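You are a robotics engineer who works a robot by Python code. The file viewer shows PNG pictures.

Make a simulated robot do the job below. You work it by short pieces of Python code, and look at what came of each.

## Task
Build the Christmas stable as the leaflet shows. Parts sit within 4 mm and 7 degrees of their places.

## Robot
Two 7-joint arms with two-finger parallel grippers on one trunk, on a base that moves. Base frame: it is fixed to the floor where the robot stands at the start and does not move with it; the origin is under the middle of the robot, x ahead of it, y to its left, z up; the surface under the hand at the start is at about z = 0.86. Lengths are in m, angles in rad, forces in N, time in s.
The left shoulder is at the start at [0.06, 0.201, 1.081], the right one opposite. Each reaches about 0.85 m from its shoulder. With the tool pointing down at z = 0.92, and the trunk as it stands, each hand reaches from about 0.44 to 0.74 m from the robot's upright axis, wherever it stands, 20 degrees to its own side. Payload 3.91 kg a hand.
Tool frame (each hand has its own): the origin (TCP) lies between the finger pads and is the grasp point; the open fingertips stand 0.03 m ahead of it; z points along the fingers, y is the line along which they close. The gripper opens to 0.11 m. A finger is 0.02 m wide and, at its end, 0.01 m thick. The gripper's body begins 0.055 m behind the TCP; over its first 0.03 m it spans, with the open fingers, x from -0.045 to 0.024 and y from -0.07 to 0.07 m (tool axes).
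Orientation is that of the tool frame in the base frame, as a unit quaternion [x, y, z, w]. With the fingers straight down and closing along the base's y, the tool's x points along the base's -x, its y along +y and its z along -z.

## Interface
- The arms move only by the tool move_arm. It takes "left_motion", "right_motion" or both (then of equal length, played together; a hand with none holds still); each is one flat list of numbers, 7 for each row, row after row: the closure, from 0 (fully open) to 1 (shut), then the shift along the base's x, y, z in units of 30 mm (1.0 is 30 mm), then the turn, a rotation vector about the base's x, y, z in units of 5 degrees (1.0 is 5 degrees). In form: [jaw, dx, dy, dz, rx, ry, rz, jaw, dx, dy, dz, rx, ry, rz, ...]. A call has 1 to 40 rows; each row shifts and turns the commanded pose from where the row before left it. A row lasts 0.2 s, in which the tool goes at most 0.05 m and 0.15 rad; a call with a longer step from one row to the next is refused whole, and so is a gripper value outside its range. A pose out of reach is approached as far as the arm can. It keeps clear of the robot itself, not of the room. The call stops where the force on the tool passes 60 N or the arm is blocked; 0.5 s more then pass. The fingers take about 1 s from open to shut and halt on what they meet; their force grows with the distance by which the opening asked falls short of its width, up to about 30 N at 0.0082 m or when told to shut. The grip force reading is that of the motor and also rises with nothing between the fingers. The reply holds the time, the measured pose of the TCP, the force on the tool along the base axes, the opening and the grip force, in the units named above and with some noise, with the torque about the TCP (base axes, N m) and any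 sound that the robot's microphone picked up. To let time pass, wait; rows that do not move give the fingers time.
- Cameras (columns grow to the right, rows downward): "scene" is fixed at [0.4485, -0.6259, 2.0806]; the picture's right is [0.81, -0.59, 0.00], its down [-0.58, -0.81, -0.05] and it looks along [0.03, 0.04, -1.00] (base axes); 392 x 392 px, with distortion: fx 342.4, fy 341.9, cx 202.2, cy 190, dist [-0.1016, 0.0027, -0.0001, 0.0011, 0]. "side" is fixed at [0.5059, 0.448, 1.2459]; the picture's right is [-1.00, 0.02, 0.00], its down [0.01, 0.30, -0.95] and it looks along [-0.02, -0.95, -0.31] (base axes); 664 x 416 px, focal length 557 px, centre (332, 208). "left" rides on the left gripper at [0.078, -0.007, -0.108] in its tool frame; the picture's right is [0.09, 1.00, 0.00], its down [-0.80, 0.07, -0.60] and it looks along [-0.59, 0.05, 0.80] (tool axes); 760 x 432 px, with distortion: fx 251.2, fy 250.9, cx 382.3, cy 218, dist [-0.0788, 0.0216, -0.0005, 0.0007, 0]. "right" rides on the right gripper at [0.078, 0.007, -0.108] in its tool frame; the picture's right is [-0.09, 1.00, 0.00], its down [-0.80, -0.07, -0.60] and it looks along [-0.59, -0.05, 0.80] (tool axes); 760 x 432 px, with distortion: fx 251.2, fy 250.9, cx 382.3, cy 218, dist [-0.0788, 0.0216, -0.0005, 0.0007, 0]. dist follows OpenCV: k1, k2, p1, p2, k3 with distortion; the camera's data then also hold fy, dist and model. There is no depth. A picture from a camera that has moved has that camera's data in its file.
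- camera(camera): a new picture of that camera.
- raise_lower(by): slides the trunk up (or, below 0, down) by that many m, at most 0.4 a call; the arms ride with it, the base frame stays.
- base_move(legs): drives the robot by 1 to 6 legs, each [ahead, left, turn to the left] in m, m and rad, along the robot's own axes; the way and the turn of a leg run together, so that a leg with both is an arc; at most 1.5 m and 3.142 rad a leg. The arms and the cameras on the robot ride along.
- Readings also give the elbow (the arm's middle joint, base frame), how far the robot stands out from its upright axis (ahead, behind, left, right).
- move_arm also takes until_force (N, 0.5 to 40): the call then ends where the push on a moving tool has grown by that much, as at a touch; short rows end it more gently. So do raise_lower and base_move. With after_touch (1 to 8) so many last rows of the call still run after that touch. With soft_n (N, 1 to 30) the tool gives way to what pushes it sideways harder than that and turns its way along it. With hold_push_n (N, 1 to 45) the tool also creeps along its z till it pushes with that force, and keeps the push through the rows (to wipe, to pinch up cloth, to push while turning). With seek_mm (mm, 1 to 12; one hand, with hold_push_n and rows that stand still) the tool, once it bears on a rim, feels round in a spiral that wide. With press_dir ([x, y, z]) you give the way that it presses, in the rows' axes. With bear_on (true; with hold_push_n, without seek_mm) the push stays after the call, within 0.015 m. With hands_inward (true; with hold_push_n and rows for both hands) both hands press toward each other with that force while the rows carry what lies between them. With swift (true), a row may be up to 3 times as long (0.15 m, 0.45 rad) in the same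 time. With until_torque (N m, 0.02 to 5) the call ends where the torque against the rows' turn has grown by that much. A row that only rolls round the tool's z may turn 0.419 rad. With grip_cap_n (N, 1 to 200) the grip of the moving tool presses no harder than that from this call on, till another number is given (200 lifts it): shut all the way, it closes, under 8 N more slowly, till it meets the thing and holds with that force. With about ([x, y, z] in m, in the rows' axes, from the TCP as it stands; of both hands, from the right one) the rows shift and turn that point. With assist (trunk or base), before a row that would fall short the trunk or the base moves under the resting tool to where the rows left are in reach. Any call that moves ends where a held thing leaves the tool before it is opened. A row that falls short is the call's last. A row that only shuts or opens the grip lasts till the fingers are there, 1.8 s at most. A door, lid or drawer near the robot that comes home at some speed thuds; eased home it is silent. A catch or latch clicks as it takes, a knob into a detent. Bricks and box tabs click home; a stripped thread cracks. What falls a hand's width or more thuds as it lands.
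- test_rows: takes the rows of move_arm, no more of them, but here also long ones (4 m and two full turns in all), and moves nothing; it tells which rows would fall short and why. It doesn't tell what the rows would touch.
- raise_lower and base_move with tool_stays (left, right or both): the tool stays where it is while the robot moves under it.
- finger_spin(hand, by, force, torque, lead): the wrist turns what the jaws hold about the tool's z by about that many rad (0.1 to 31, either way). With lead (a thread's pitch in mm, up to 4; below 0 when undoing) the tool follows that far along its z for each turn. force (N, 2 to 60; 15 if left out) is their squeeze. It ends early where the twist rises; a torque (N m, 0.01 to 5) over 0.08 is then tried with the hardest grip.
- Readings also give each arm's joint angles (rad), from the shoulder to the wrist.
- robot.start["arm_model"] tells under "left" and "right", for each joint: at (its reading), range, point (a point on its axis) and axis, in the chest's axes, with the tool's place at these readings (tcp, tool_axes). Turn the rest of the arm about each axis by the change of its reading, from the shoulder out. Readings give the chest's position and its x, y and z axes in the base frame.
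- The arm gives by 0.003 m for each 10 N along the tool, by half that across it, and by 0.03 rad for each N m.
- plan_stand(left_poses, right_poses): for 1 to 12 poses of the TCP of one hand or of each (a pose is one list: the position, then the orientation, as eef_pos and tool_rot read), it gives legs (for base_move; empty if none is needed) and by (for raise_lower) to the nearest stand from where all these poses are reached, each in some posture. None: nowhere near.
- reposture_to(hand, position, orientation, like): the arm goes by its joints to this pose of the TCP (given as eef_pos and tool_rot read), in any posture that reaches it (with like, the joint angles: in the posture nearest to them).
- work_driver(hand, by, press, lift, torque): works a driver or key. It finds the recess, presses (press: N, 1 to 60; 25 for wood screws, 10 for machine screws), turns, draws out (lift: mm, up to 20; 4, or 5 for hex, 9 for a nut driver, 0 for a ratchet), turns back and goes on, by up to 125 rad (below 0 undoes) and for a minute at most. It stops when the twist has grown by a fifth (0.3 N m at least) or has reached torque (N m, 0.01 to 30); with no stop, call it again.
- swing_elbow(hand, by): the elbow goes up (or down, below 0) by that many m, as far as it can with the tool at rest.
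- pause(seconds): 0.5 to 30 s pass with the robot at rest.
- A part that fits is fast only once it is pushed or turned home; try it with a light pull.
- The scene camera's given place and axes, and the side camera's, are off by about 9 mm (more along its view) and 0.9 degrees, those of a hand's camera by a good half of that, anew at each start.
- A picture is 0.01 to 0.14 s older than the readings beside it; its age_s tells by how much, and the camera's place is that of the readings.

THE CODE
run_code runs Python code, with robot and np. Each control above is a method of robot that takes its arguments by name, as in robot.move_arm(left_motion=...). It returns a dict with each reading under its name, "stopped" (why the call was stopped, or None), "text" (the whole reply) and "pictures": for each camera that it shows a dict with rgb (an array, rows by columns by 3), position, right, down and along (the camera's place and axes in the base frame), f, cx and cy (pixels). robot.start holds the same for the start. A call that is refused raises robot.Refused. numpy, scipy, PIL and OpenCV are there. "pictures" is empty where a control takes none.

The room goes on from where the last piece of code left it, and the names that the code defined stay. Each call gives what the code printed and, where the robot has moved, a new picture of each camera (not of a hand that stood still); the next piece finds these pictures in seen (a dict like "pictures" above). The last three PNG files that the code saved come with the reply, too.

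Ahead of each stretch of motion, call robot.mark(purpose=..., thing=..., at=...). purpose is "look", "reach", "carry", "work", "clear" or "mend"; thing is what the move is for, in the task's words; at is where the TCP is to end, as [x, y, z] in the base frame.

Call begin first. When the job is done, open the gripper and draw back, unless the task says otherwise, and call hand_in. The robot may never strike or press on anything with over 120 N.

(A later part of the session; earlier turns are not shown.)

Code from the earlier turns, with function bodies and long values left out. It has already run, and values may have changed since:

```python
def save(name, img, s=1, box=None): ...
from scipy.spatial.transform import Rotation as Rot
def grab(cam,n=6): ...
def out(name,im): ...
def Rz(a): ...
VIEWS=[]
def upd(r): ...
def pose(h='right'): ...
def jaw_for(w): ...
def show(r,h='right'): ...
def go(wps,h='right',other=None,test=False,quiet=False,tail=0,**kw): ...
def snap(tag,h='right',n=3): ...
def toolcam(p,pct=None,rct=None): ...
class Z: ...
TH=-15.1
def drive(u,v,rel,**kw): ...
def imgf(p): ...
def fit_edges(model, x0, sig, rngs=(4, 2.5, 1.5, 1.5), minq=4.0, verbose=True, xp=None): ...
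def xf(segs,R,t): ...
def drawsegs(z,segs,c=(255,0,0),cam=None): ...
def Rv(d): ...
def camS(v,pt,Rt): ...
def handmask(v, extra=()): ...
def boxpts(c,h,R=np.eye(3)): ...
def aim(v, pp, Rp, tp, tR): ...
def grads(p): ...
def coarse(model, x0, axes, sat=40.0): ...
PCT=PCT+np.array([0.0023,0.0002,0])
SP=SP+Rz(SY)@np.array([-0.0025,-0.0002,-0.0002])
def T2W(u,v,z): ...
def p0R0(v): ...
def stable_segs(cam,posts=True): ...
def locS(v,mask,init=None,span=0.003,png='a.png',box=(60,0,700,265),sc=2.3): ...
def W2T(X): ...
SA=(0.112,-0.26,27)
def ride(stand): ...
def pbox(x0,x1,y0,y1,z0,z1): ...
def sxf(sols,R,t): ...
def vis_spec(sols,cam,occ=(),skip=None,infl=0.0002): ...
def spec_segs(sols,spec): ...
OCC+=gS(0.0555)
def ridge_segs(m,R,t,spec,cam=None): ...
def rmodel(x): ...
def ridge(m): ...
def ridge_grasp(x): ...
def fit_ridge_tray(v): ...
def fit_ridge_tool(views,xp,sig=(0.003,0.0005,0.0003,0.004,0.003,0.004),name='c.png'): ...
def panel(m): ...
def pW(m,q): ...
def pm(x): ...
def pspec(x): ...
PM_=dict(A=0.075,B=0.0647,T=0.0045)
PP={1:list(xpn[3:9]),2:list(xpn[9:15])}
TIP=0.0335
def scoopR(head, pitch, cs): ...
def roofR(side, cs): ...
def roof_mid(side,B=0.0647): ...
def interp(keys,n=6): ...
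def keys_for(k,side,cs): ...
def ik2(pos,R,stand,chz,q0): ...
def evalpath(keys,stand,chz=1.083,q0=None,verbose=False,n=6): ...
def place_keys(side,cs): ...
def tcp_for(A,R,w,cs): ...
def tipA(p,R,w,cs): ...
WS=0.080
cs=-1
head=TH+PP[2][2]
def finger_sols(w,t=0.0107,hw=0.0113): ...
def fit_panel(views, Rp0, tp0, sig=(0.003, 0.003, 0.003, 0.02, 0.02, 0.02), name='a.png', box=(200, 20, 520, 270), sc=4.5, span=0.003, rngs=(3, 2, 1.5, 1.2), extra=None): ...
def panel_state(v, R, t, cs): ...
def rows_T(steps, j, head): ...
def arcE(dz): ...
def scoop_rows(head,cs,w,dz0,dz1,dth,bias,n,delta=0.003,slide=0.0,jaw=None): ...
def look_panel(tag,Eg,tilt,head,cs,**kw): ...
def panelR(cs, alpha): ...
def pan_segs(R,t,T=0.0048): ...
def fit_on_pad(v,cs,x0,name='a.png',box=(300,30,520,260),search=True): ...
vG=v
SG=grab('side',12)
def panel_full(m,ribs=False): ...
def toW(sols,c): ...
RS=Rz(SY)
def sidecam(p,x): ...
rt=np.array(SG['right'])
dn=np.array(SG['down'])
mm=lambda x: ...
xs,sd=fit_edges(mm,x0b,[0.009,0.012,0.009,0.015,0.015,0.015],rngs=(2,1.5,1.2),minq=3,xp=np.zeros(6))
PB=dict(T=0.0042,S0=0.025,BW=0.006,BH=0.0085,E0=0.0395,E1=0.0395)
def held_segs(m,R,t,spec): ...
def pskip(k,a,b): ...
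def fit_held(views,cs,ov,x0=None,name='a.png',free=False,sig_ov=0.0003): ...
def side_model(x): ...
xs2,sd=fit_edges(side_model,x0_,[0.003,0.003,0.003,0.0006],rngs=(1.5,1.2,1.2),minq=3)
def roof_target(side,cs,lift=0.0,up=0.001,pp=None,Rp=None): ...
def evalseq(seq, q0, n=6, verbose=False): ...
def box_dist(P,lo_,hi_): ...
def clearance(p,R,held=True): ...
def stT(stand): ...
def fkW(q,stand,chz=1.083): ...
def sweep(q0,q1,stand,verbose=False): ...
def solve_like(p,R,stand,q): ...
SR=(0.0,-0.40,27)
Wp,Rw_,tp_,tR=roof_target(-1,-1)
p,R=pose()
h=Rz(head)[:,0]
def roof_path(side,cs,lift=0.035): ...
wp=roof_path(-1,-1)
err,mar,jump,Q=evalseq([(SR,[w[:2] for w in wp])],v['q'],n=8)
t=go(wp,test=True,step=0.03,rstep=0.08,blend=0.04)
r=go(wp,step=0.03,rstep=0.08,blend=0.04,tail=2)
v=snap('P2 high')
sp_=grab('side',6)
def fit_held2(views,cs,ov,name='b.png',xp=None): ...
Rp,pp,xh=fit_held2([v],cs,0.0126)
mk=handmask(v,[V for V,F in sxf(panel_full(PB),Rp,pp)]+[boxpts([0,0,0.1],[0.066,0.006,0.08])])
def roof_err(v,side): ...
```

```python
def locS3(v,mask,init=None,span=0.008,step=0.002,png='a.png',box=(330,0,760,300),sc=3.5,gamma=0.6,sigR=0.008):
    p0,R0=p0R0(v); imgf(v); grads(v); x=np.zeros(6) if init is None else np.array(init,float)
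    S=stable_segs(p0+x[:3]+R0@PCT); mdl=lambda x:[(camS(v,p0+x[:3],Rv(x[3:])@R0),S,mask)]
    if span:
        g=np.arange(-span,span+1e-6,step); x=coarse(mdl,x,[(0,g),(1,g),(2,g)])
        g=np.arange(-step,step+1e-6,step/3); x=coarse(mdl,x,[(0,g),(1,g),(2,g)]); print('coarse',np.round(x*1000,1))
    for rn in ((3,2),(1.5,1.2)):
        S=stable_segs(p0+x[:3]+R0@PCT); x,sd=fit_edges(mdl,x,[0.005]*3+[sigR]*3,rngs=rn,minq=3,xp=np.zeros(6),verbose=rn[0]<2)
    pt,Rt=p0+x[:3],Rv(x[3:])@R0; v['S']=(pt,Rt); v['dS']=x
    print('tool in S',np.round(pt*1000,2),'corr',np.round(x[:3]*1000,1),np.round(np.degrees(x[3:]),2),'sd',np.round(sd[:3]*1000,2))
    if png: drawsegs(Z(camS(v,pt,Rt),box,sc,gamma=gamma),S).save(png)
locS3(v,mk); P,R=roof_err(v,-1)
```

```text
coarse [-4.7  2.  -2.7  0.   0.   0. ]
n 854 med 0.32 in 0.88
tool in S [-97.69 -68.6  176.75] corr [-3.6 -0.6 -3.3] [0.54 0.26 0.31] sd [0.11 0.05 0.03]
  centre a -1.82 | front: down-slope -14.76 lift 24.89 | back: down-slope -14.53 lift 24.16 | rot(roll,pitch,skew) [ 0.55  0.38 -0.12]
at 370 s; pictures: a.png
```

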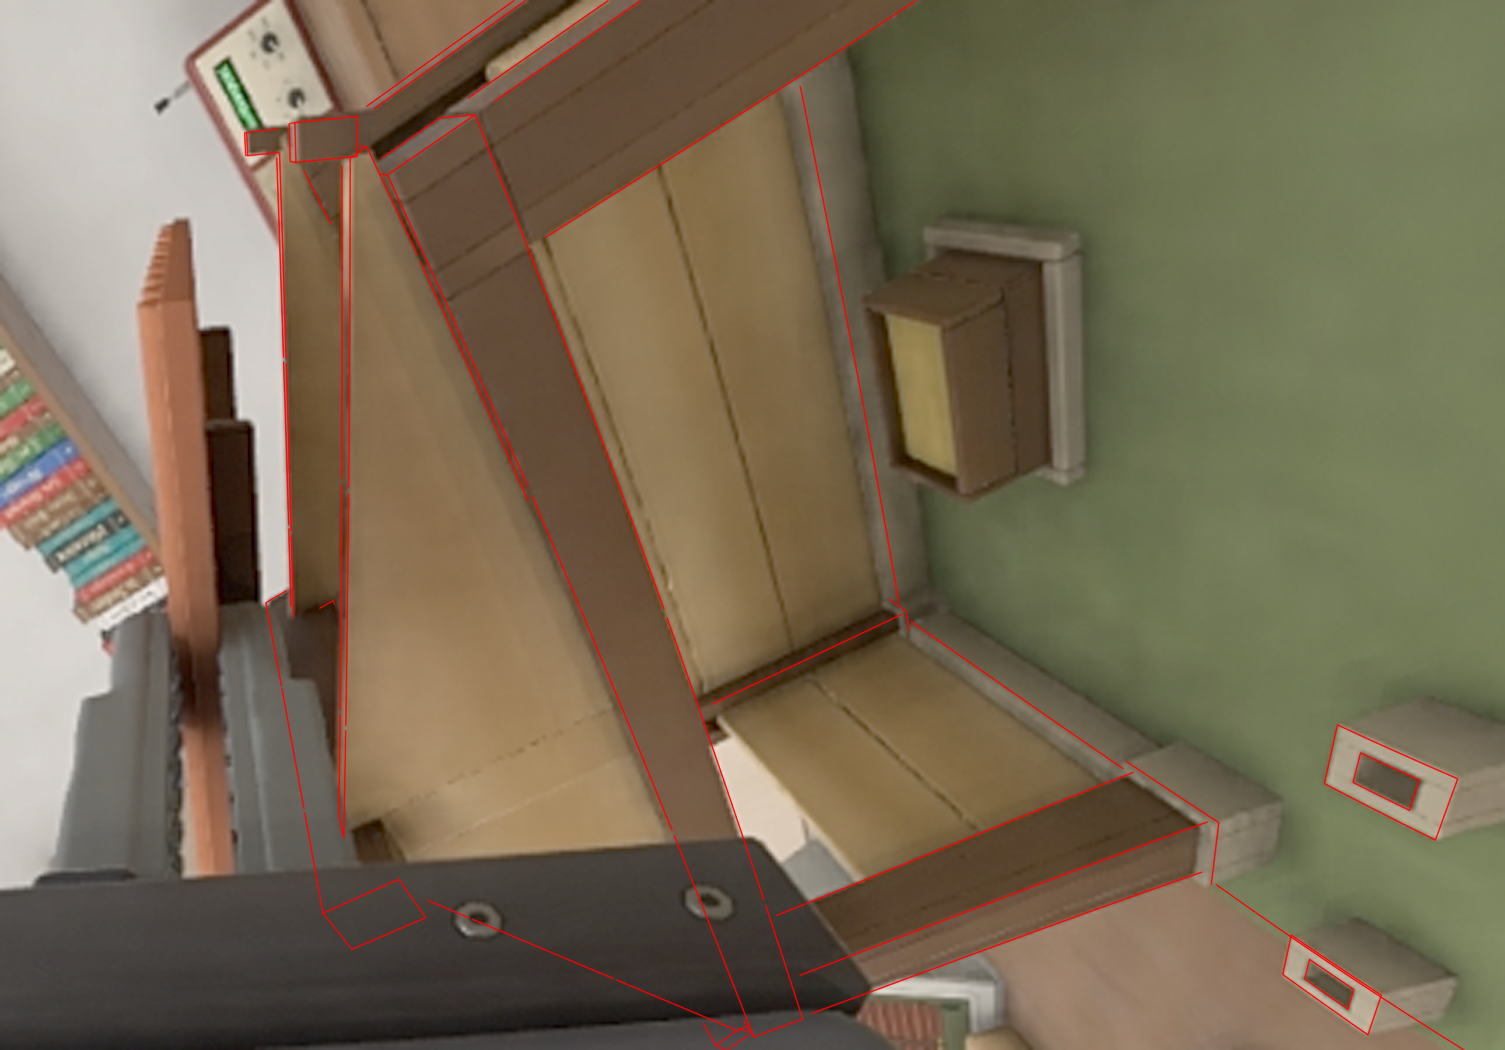

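```python
def side_check(v,side,n=10,name='c.png',box=(280,70,375,125)):
    s=grab('side',n); s.pop('all'); imgf(s); grads(s); s0=sidecam(s,xs); cam=RS.T@(s0['position']-SP)
    pt,Rt=v['S']; so=sxf(panel_full(PB),Rt@Rp,pt+Rt@pp)
    tool=sxf(finger_sols(0.008)+[pbox(-0.012,0.012,-0.025,0.025,-0.055,0.003),pbox(-0.045,0.024,-0.07,0.07,-0.11,-0.055)],Rt,pt)
    keep=OCC[:]; OCC.extend(so+tool); Sg=xf(stable_segs(cam),RS,SP); OCC[:]=keep
    mm=lambda x:[(sidecam(s0,np.r_[0,0,0,rt*x[0]+dn*x[1]]),Sg,None)]
    x,sd=fit_edges(mm,[0,0],[0.002,0.002],rngs=(1.5,1.2),minq=3); s1=mm(x)[0][0]
    sp=vis_spec(so,cam,occ=OCC+tool)
    mm2=lambda y:[(s1,xf(spec_segs(so,sp),RS,SP+RS@np.array([y[0],0,y[1]])),None)]
    y,sd=fit_edges(mm2,[0,0],[0.003,0.002],rngs=(1.2,1.0,1.0),minq=3); print('side cam: panel is off the estimate by a %.2f z %.2f'%tuple(y*1000),np.round(sd*1000,2))
    z=drawsegs(Z(s1,box,14,gamma=0.7),Sg); drawsegs(z,mm2(y)[0][1],(0,255,255)).save(name)
    return y
y=side_check(v,-1)
```

```text
n 594 med 0.22 in 0.92
n 101 med 0.24 in 0.87
side cam: panel is off the estimate by a -2.91 z -0.22 [0.3  0.21]
at 370 s; pictures: c.png
```

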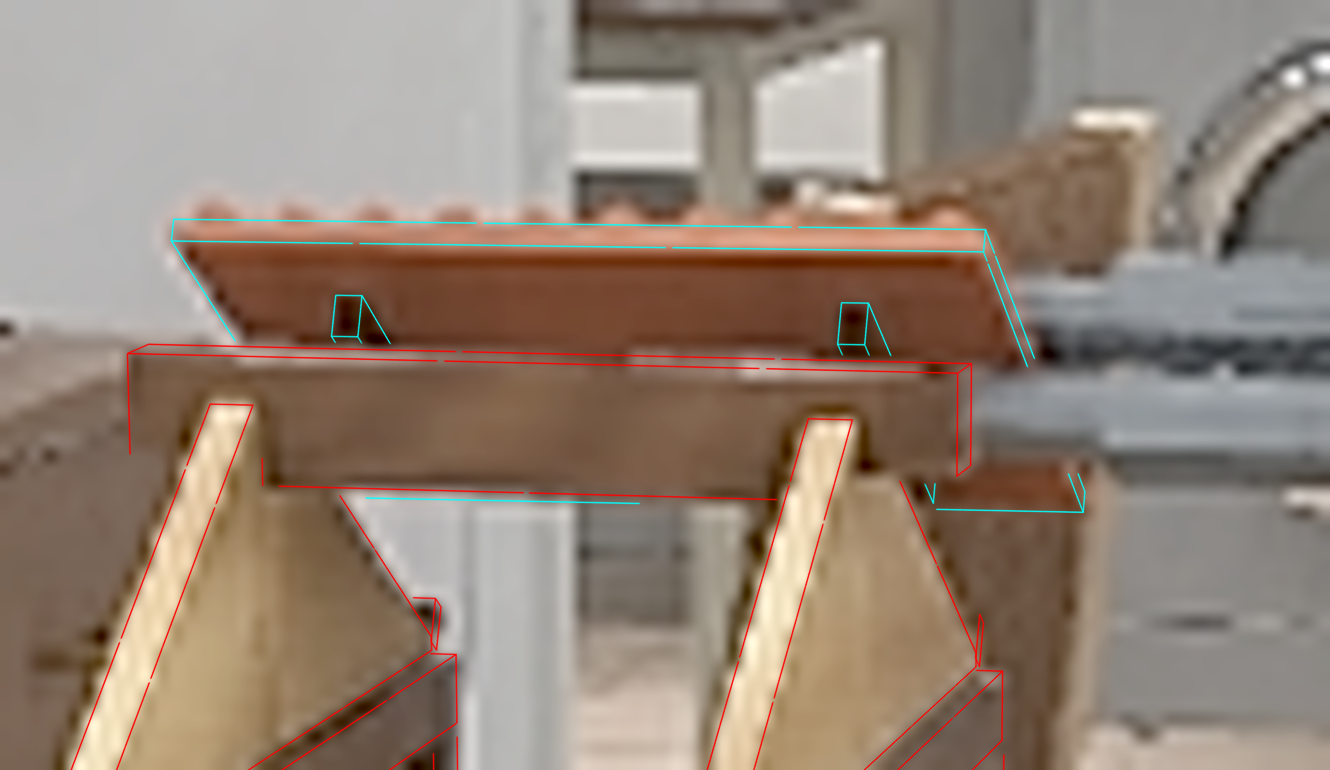

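```python
s=grab('side',16); s.pop('all'); s0=sidecam(s,xs); cam=RS.T@(s0['position']-SP)
def tool_sols(w):
    S=[]
    for sg in(-1,1):
        S.append(pbox(-0.0105,0.0105,*sorted((sg*w/2,sg*(w/2+0.010))),0.003,TIP)); S.append(pbox(-0.0105,0.0105,*sorted((sg*w/2,sg*(w/2+0.016))),-0.043,0.003))
    return S+[pbox(-0.012,0.012,-0.07,0.07,-0.075,-0.055)]
pt,Rt=v['S']; tl=sxf(tool_sols(0.008),Rt,pt)
z=Z(s0,(335,70,405,125),20,gamma=0.7); drawsegs(z,xf(spec_segs(tl,vis_spec(tl,cam)),RS,SP),(255,255,0)); drawsegs(z,xf(stable_segs(cam),RS,SP)).save('a.png')
cam_,sg,_=side_model(xs2)[0]; tl2=sxf(tool_sols(0.008),SG['R'],SG['tcp'])
drawsegs(Z(cam_,(235,195,325,275),14,gamma=0.6),spec_segs(tl2,vis_spec(tl2,SG['position'])),(255,255,0)).save('b.png')
out('c.png',np.hstack([Z(q,(355,50,425,255),6,gamma=0.55).im for q in (vG,VIEWS[109],v)]))
```

```text
at 370 s; pictures: a.png, b.png, c.png
```

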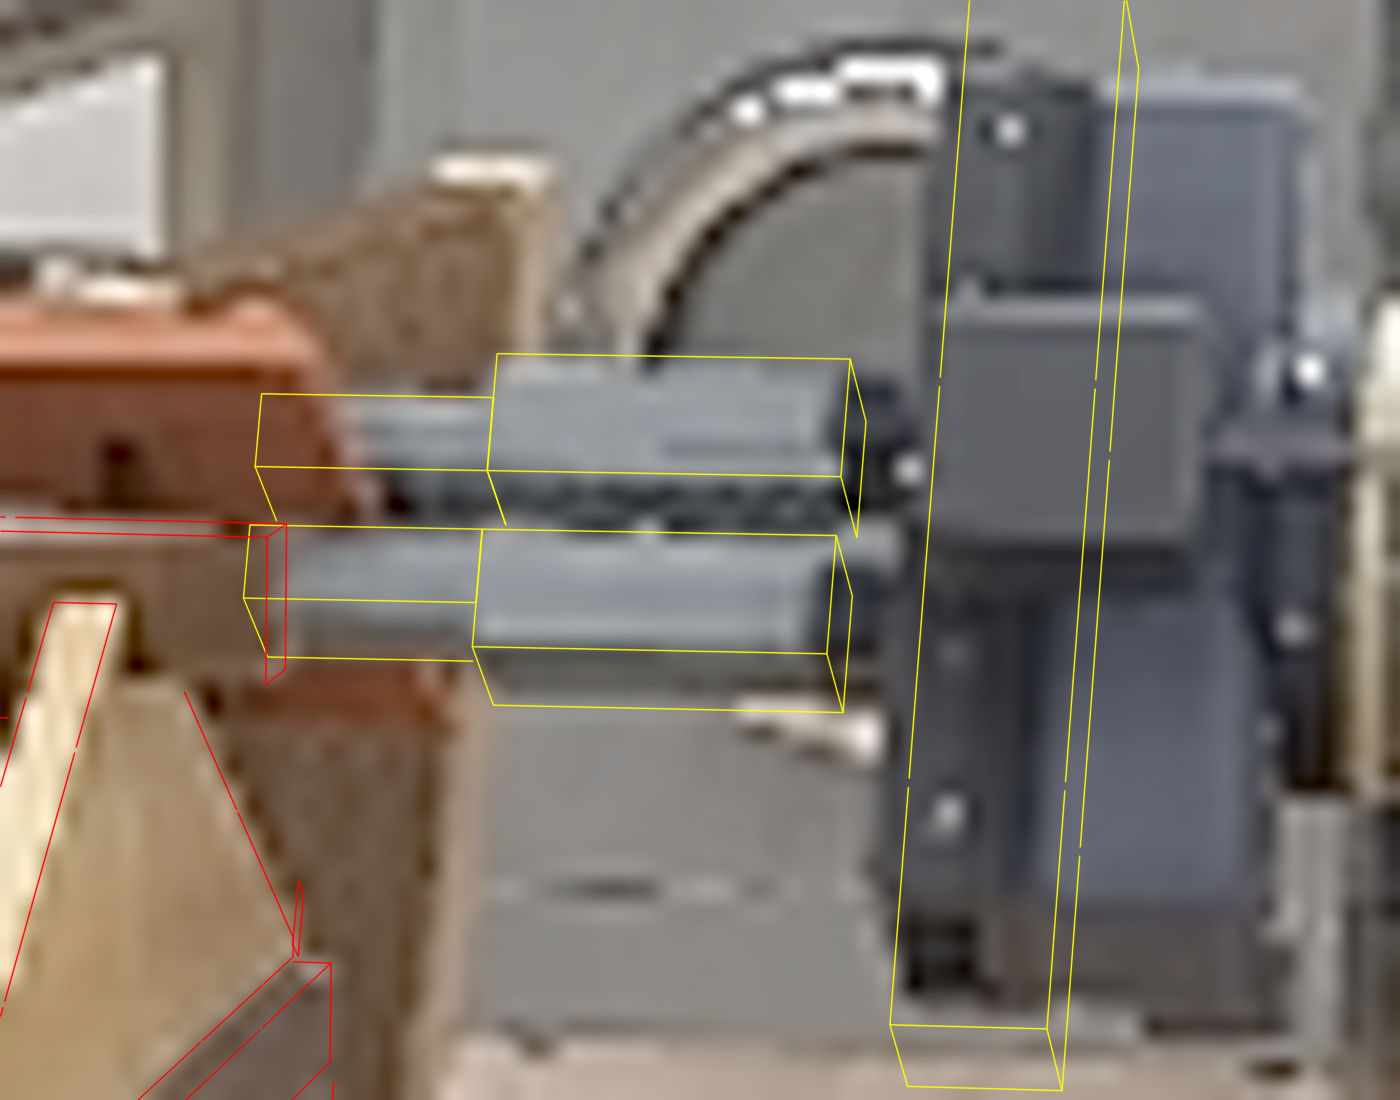

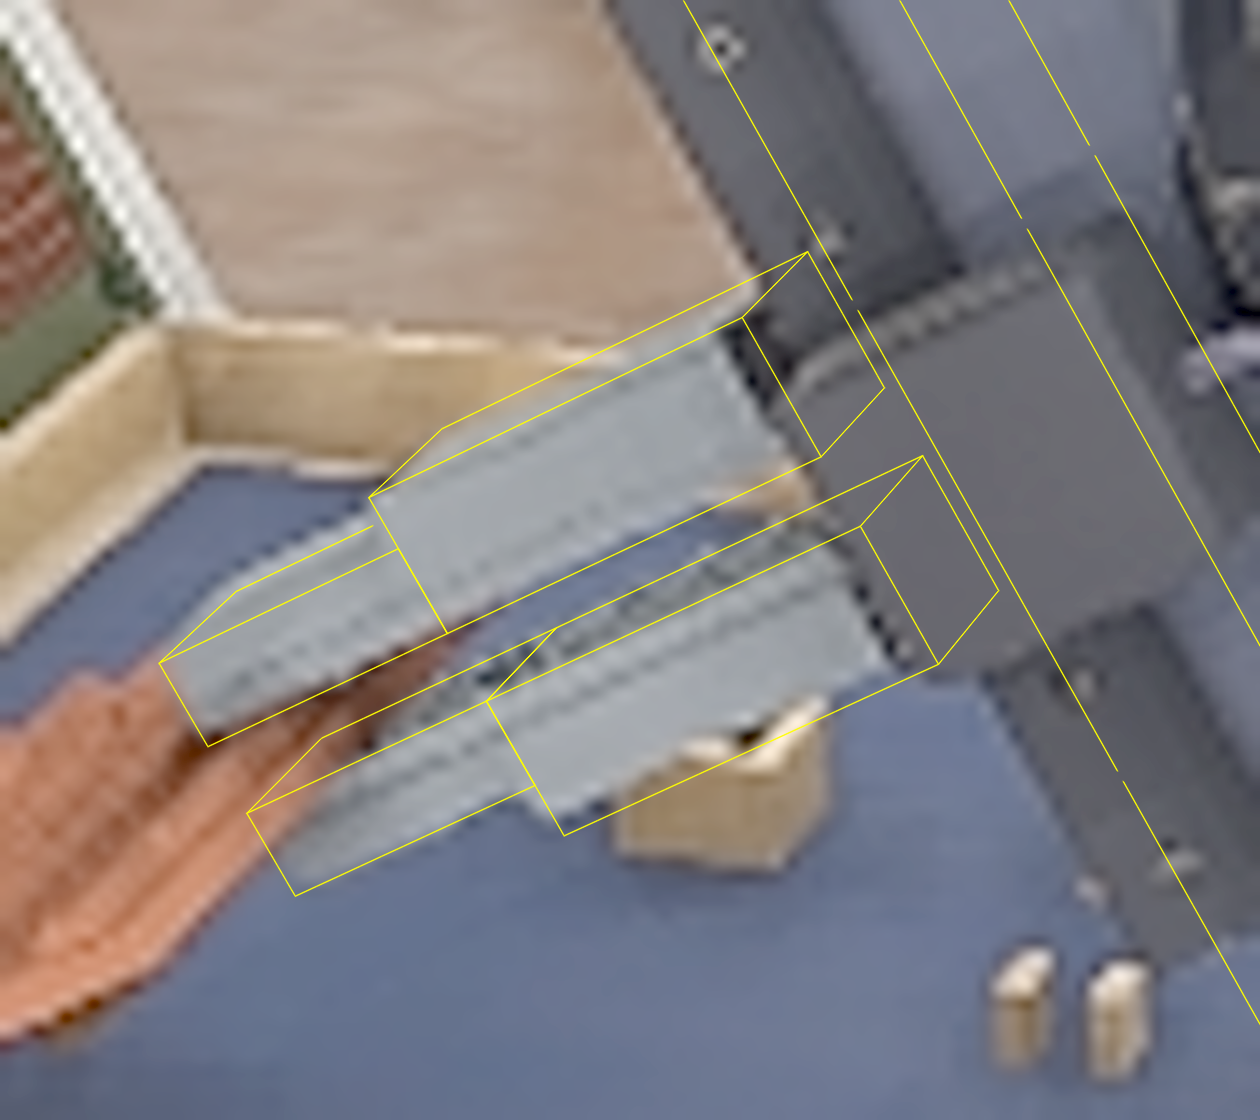

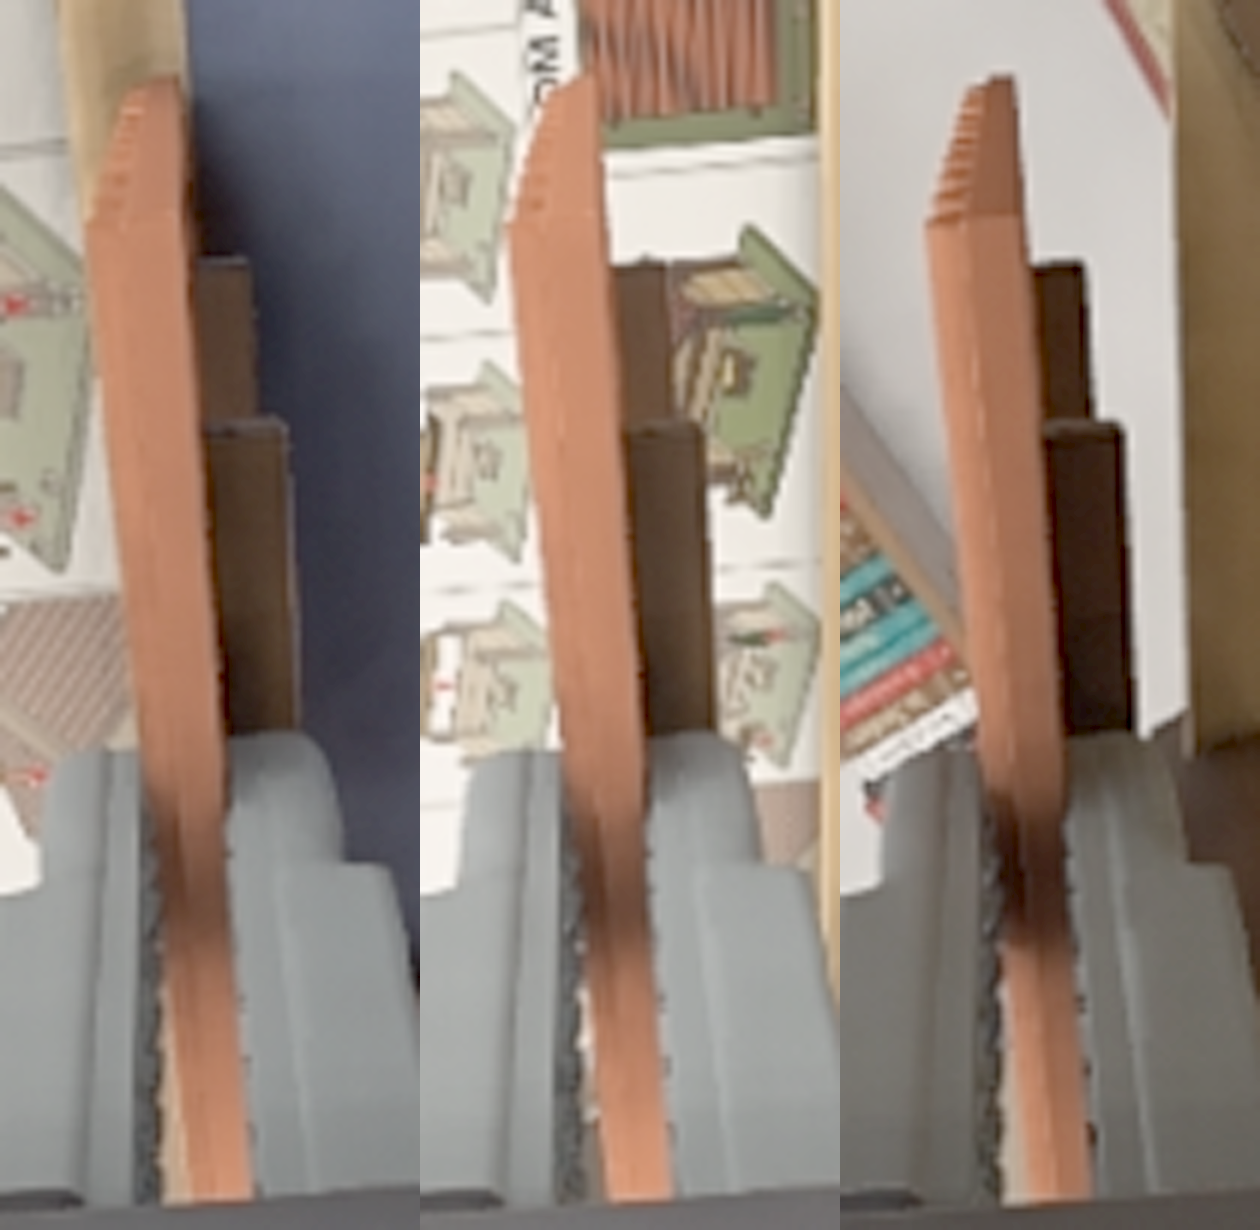

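```python
pp=pp.copy(); pp[2]=TIP-0.0152
def roof_aim(v,side,lift,ds=-0.0016,ac=-0.0006,gain=1.0,rgain=0.8):
    m,e,n=roof_mid(side); tR=np.c_[[1.,0,0],np.cross(n,[1.,0,0]),n]; pt,Rt=v['S']
    Rc=Rt@Rp; Rn=Rv(Rot.from_matrix(tR@Rc.T).as_rotvec()*rgain)@Rc
    tp=m+np.array([ac,0,0])+e*ds+n*lift-Rn[:,0]*0.075
    return aim(v,pp,Rp,tp,Rn)
p1,R1=roof_aim(v,-1,0.013); print((RS.T@(p1-pose()[0]))*1000)
r=go([(p1,R1,None)],step=0.005,blend=0,until_force=3.5)
v=snap('P2 hover'); locS3(v,mk,init=VIEWS[110]['dS'],span=0.002,step=0.001); P,R=roof_err(v,-1)
y=side_check(v,-1)
```

```text
[  3.7928  -5.9737 -16.8057]
right t 371.7 stop None pos [ 0.4094 -1.0293  1.0496] yaw 77.25 tilt [  1.71 -91.02] F [-0.5, -1.3, -0.6] T [0.0, 0.09, 0.01] w 0.0076 g 30.2
   >> right joints allow a turn about the tool's z of: [3.491, -4.014]
view 111 P2 hover cam in tool [ 0.0772  0.006  -0.1095]
coarse [-3.6 -0.2 -4.3  9.5  4.5  5.4]
n 774 med 0.26 in 0.90
tool in S [-93.49 -74.12 160.58] corr [-3.5 -0.1 -4. ] [0.41 0.33 0.33] sd [0.11 0.04 0.03]
  centre a -0.20 | front: down-slope -2.36 lift 13.36 | back: down-slope -2.39 lift 13.05 | rot(roll,pitch,skew) [0.35 0.16 0.01]
n 596 med 0.22 in 0.91
n 86 med 0.21 in 0.85
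side cam: panel is off the estimate by a -0.88 z -0.01 [0.41 0.2 ]
at 372 s; pictures: scene, right, side, a.png, c.png
```

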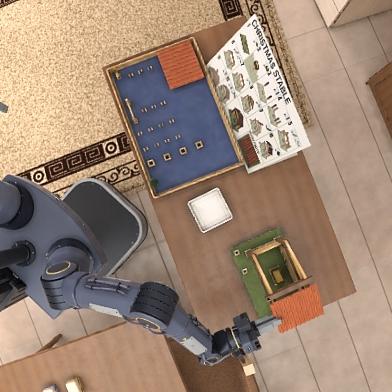

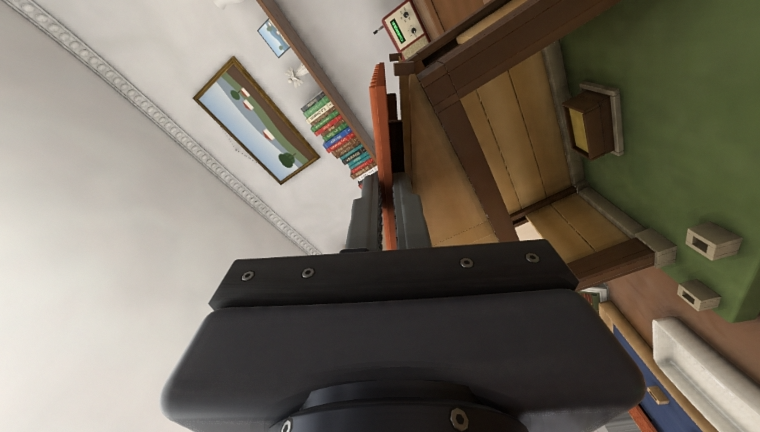

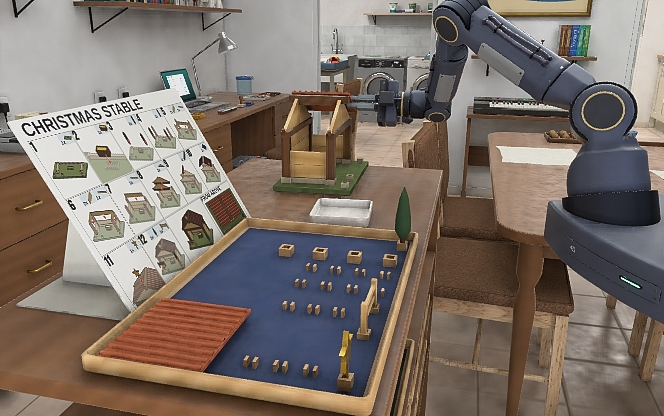

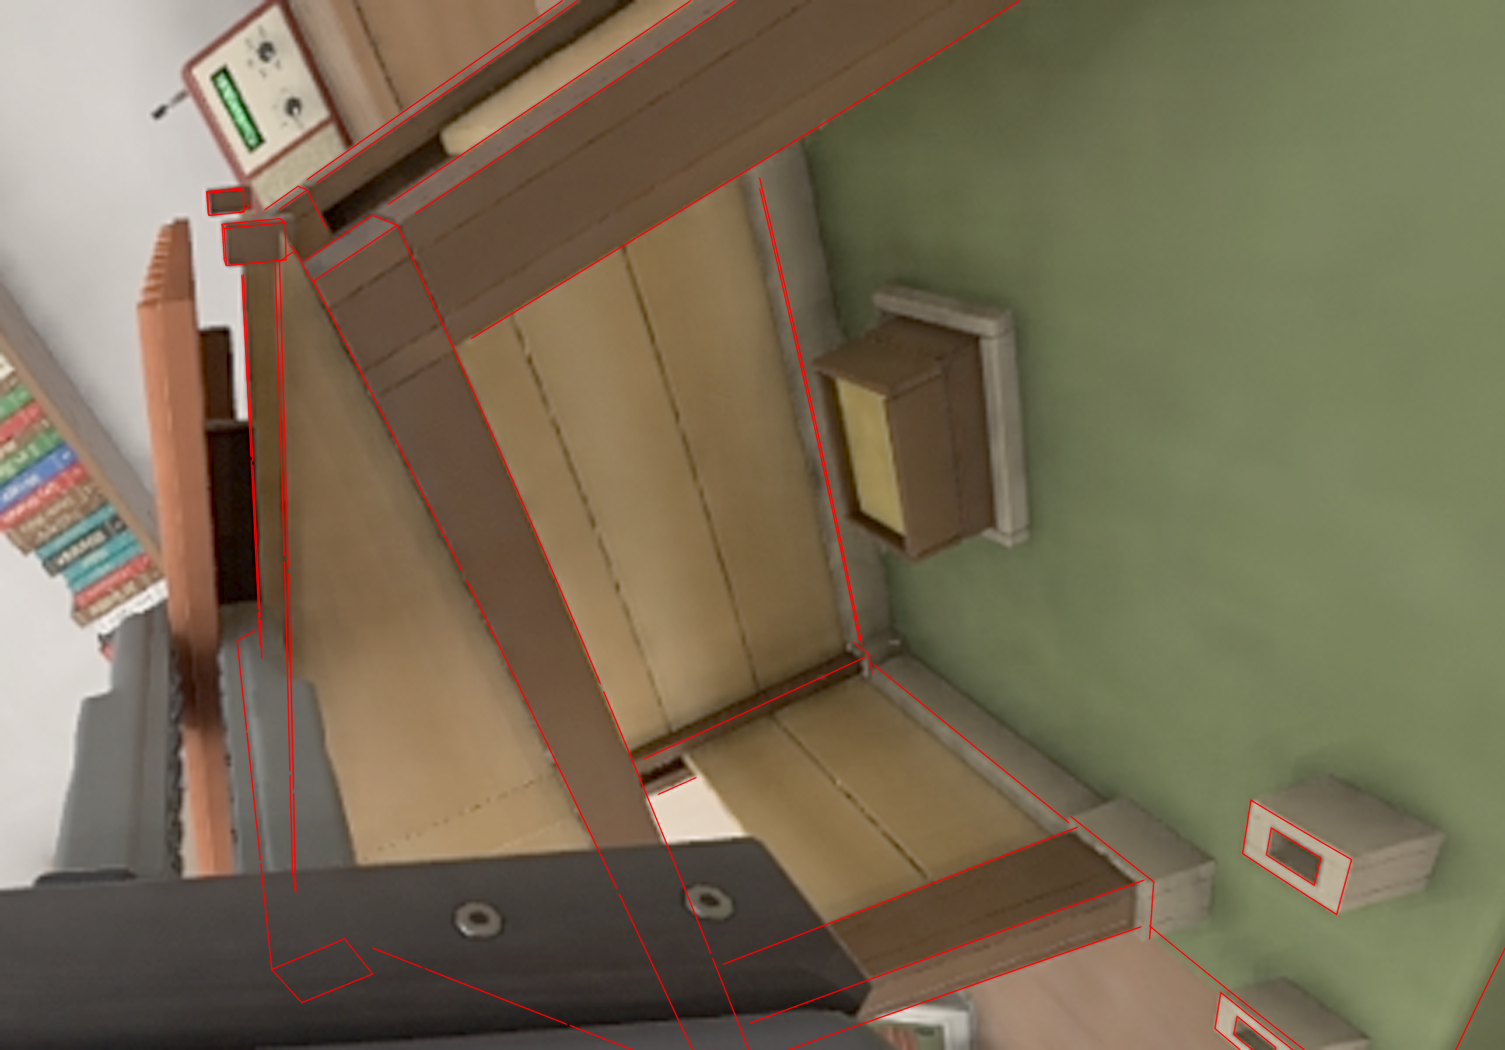

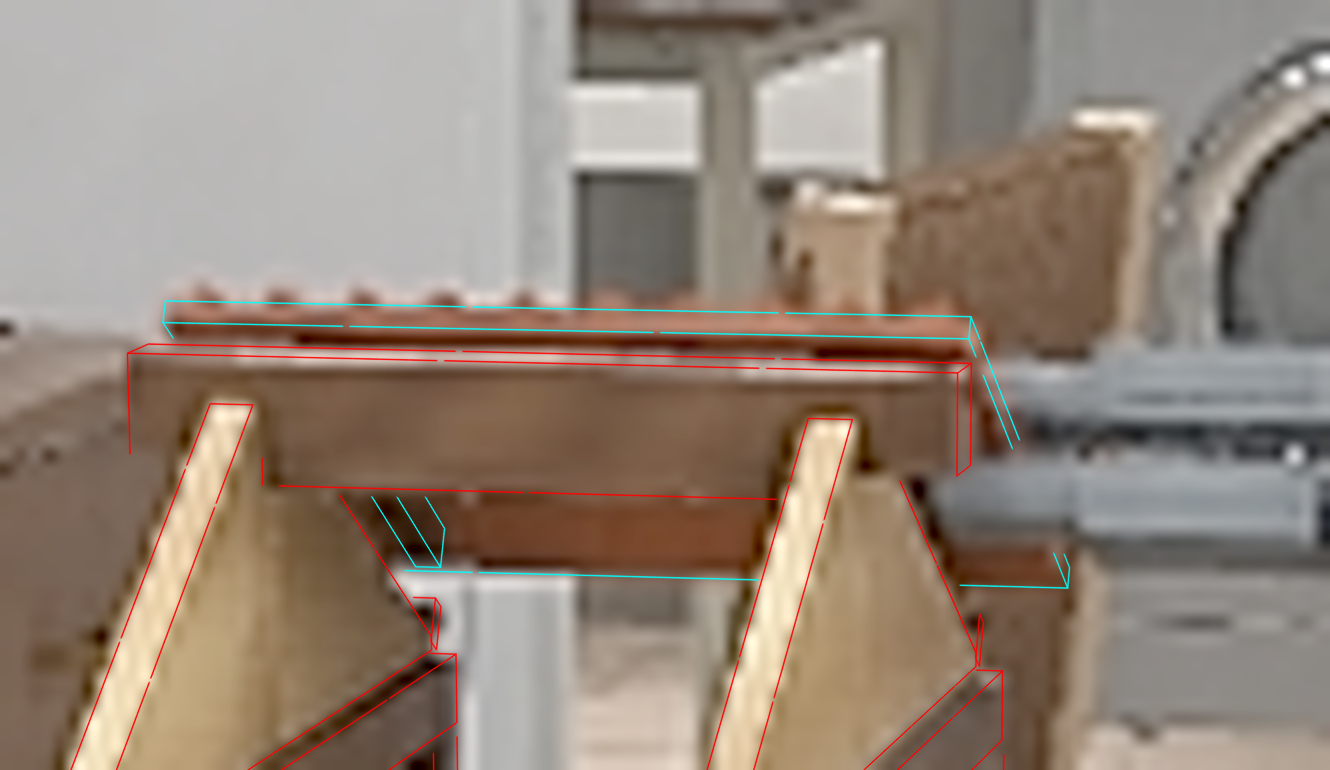

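```python
def rows_S(steps,j):
    o=[]
    for s in steps:
        d=RS@np.array(s,float); o+=[j,d[0]/0.03,d[1]/0.03,d[2]/0.03,0,0,0]
    return [float(a) for a in o]
m_,e,n=roof_mid(-1)
steps=[e*0.0011-n*0.001+np.array([-0.0001,0,0])]+[-n*0.002]*8
p,R=pose(); r=upd(robot.move_arm(right_motion=rows_S(steps,1.0),until_force=3.2)); show(r); print(RS.T@(pose()[0]-p)*1000)
v=snap('P2 down'); locS3(v,mk,init=VIEWS[111]['dS'],span=0.002,step=0.001); Rp2,pp2,_=fit_held2([v],cs,0.0152); P,R=roof_err(v,-1)
y=side_check(v,-1)
```

```text
right t 374.2 stop stopped in row 9 (right hand): the force on the tool changed by as much as was asked; the commanded pose now lies on the row's line, as far along as the tool got pos [ 0.4097 -1.022   1.0379] yaw 77.19 tilt [  1.66 -91.06] F [-0.4, -0.3, -0.2] T [0.03, 0.04, -0.02] w 0.0076 g 29.8
   >> right joints allow a turn about the tool's z of: [3.491, -4.014]
   >> stopped in row 9 (right hand): the force on the tool changed by as much as was asked; the commanded pose now lies on the row's line, as far along as the tool got
[ -1.3301   7.1841 -11.7   ]
view 112 P2 down cam in tool [ 0.0792  0.0051 -0.1074]
coarse [-3.5 -0.8 -4.   7.2  5.8  5.7]
n 648 med 0.24 in 0.92
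tool in S [-93.93 -68.66 148.91] corr [-3.7 -0.8 -3.9] [0.36 0.47 0.32] sd [0.1  0.04 0.04]
n 118 med 0.16 in 0.97
side -0.47 y 4.13 rib 4.21 rot [ 0.05 -0.08  0.17] BH,E [ 8.87 39.88] sd [0.11 0.08 0.07 1.52 1.08 2.81 0.11 0.49]
  centre a -0.65 | front: down-slope -1.66 lift 0.44 | back: down-slope -1.55 lift -0.02 | rot(roll,pitch,skew) [ 0.4   0.24 -0.06]
n 585 med 0.24 in 0.87
n 35 med 0.20 in 0.91
side cam: panel is off the estimate by a -0.28 z 0.61 [0.44 0.43]
at 374 s; pictures: scene, right, side, a.png, b.png, c.png
```

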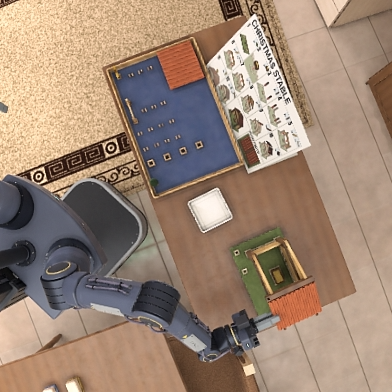

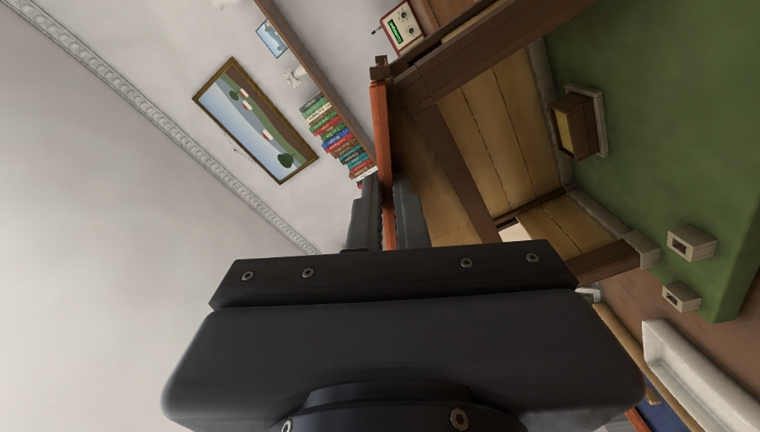

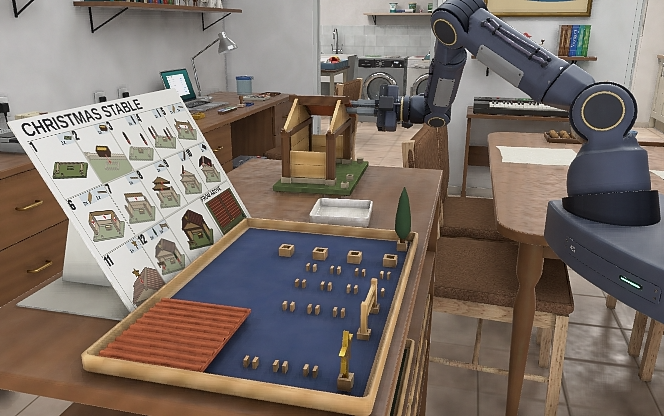

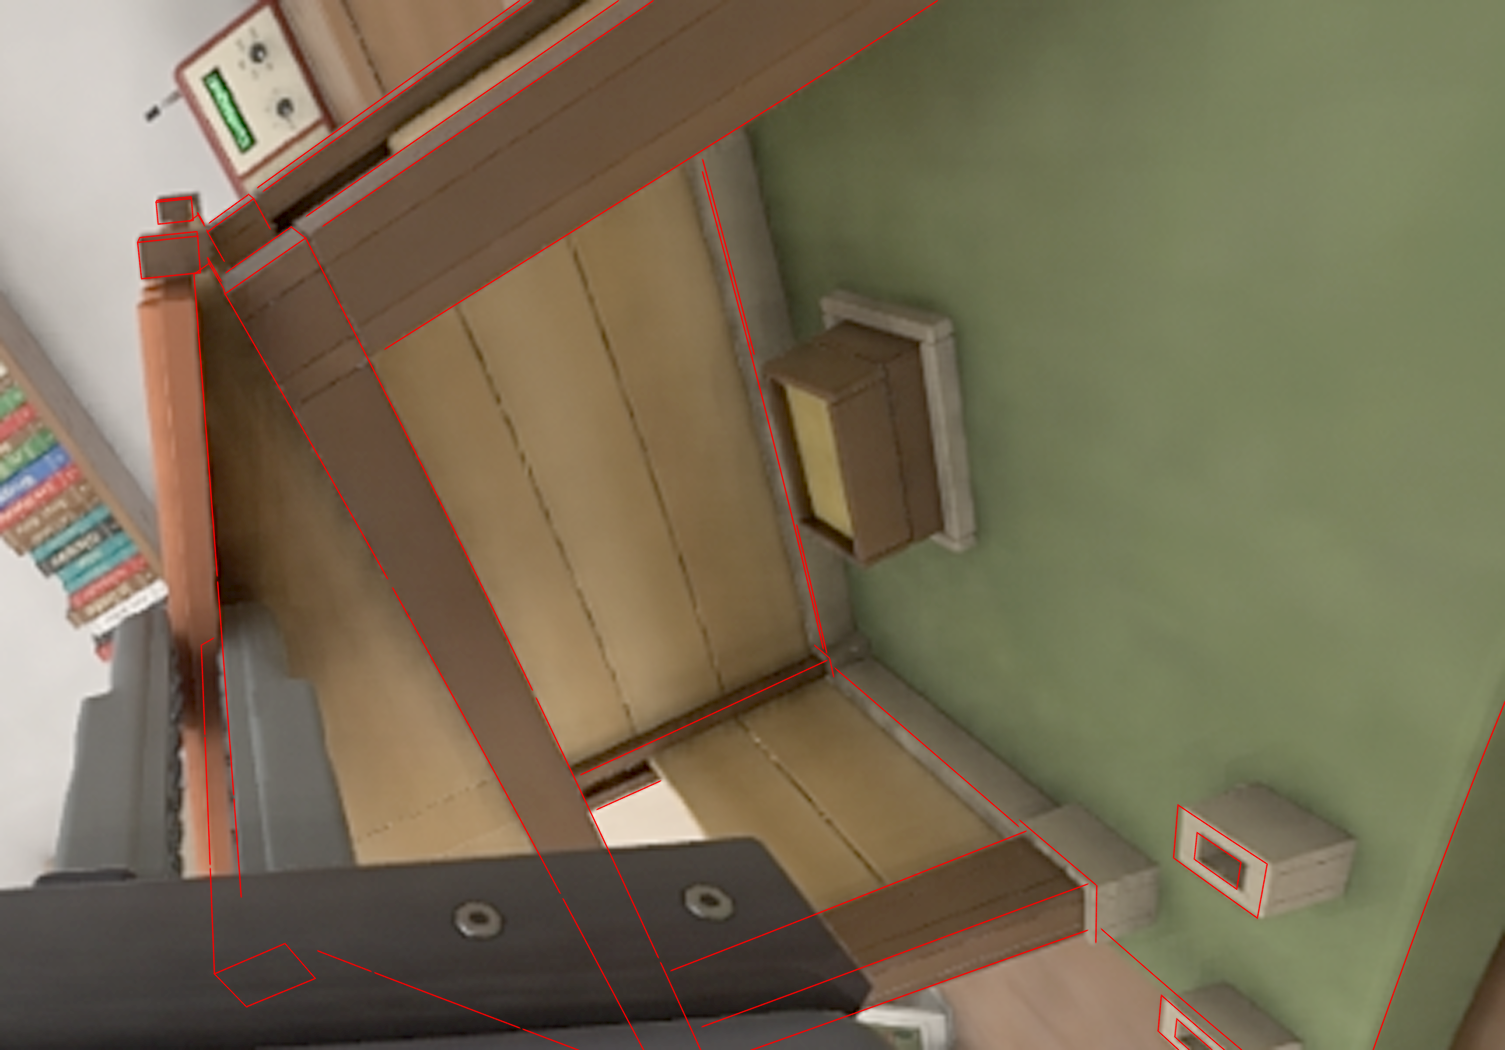

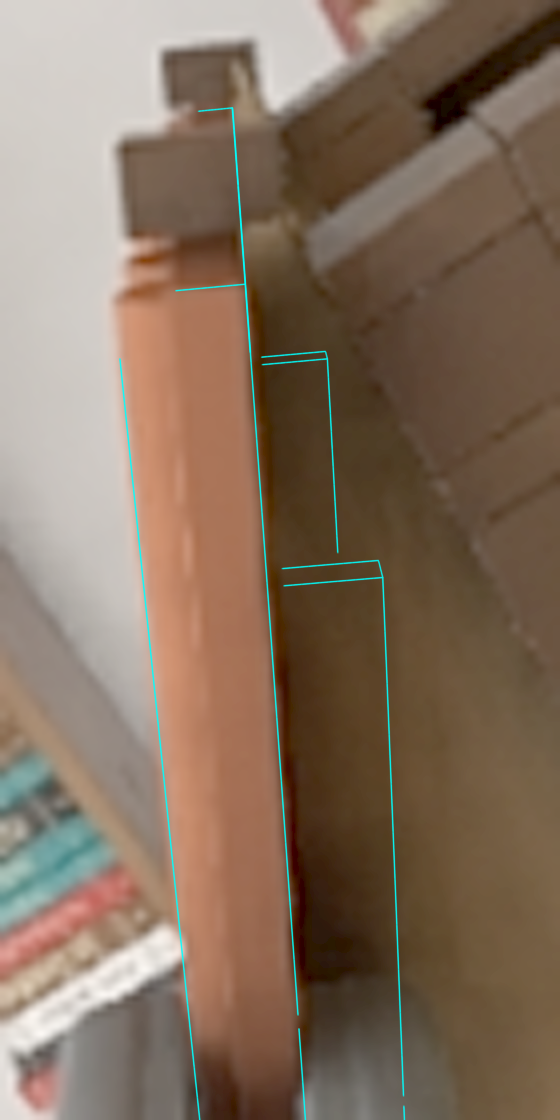

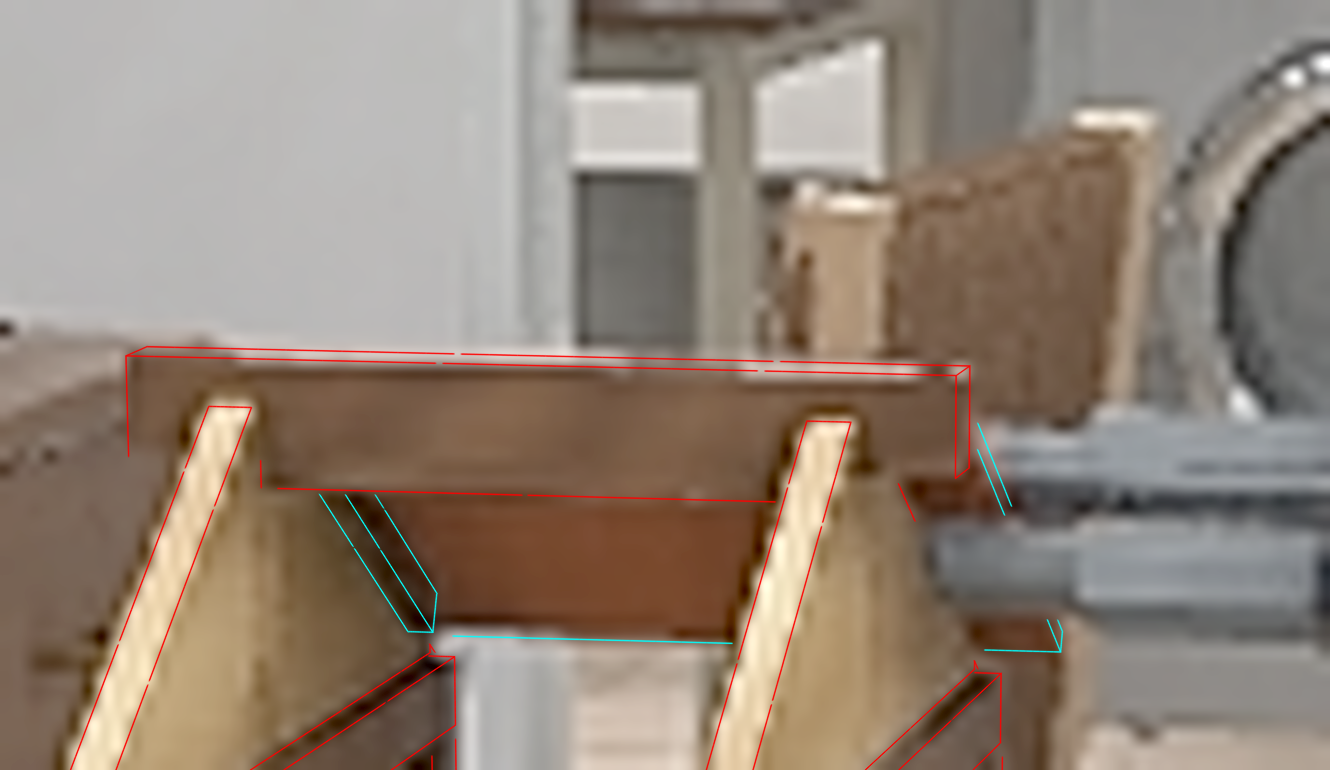

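```python
p,R=pose(); a_=RS[:,0]
cs=1; head=TH+PP[1][2]
R0=scoopR(head,72,cs); Ah=T2W(0.7067,-0.0648-0.006,0.8613+0.022); g=tcp_for(Ah,R0,WS,cs); g0=g-ride(SA)
Rm=scoopR(TH,35,-1)
wp=[(p-a_*0.035,None,None),(p-a_*0.05+[0,0,0.04],None,None),(T2W(0.615,-0.72,1.13),Rv(Rot.from_matrix(Rm@R.T).as_rotvec()*0.5)@R,jaw_for(0.04)),(T2W(0.635,-0.53,1.11),scoopR(TH,50,-1)@Rv([0,0,np.radians(20)]),jaw_for(WS)),([g0[0],g0[1],1.02],R0,None)]
print([np.round(Rz(TH).T@w[1][:,0],2) for w in wp[2:]])
print(np.min([clearance(*k,held=False) for k in interp([(w[0],w[1] if w[1] is not None else R) for w in wp],10)],0))
t=go(wp,test=True,step=0.04,rstep=0.12,blend=0.02)
```

```text
[array([-0.02, -0.97, -0.24]), array([-0.26, -0.94, -0.22]), array([-1., -0.,  0.])]
[0.2223 0.0146 0.1274 0.0842]
26 rows: right hand would fall short: row 24, 25, 26 (row 24: joint 7 at its end (1 is at the shoulder); short by 0.013 m and 0.052 rad; another posture of the arm reaches the last pose; with assist the robot looks for a place from which the rows are in reach)
at 374 s; pictures: scene, side
```

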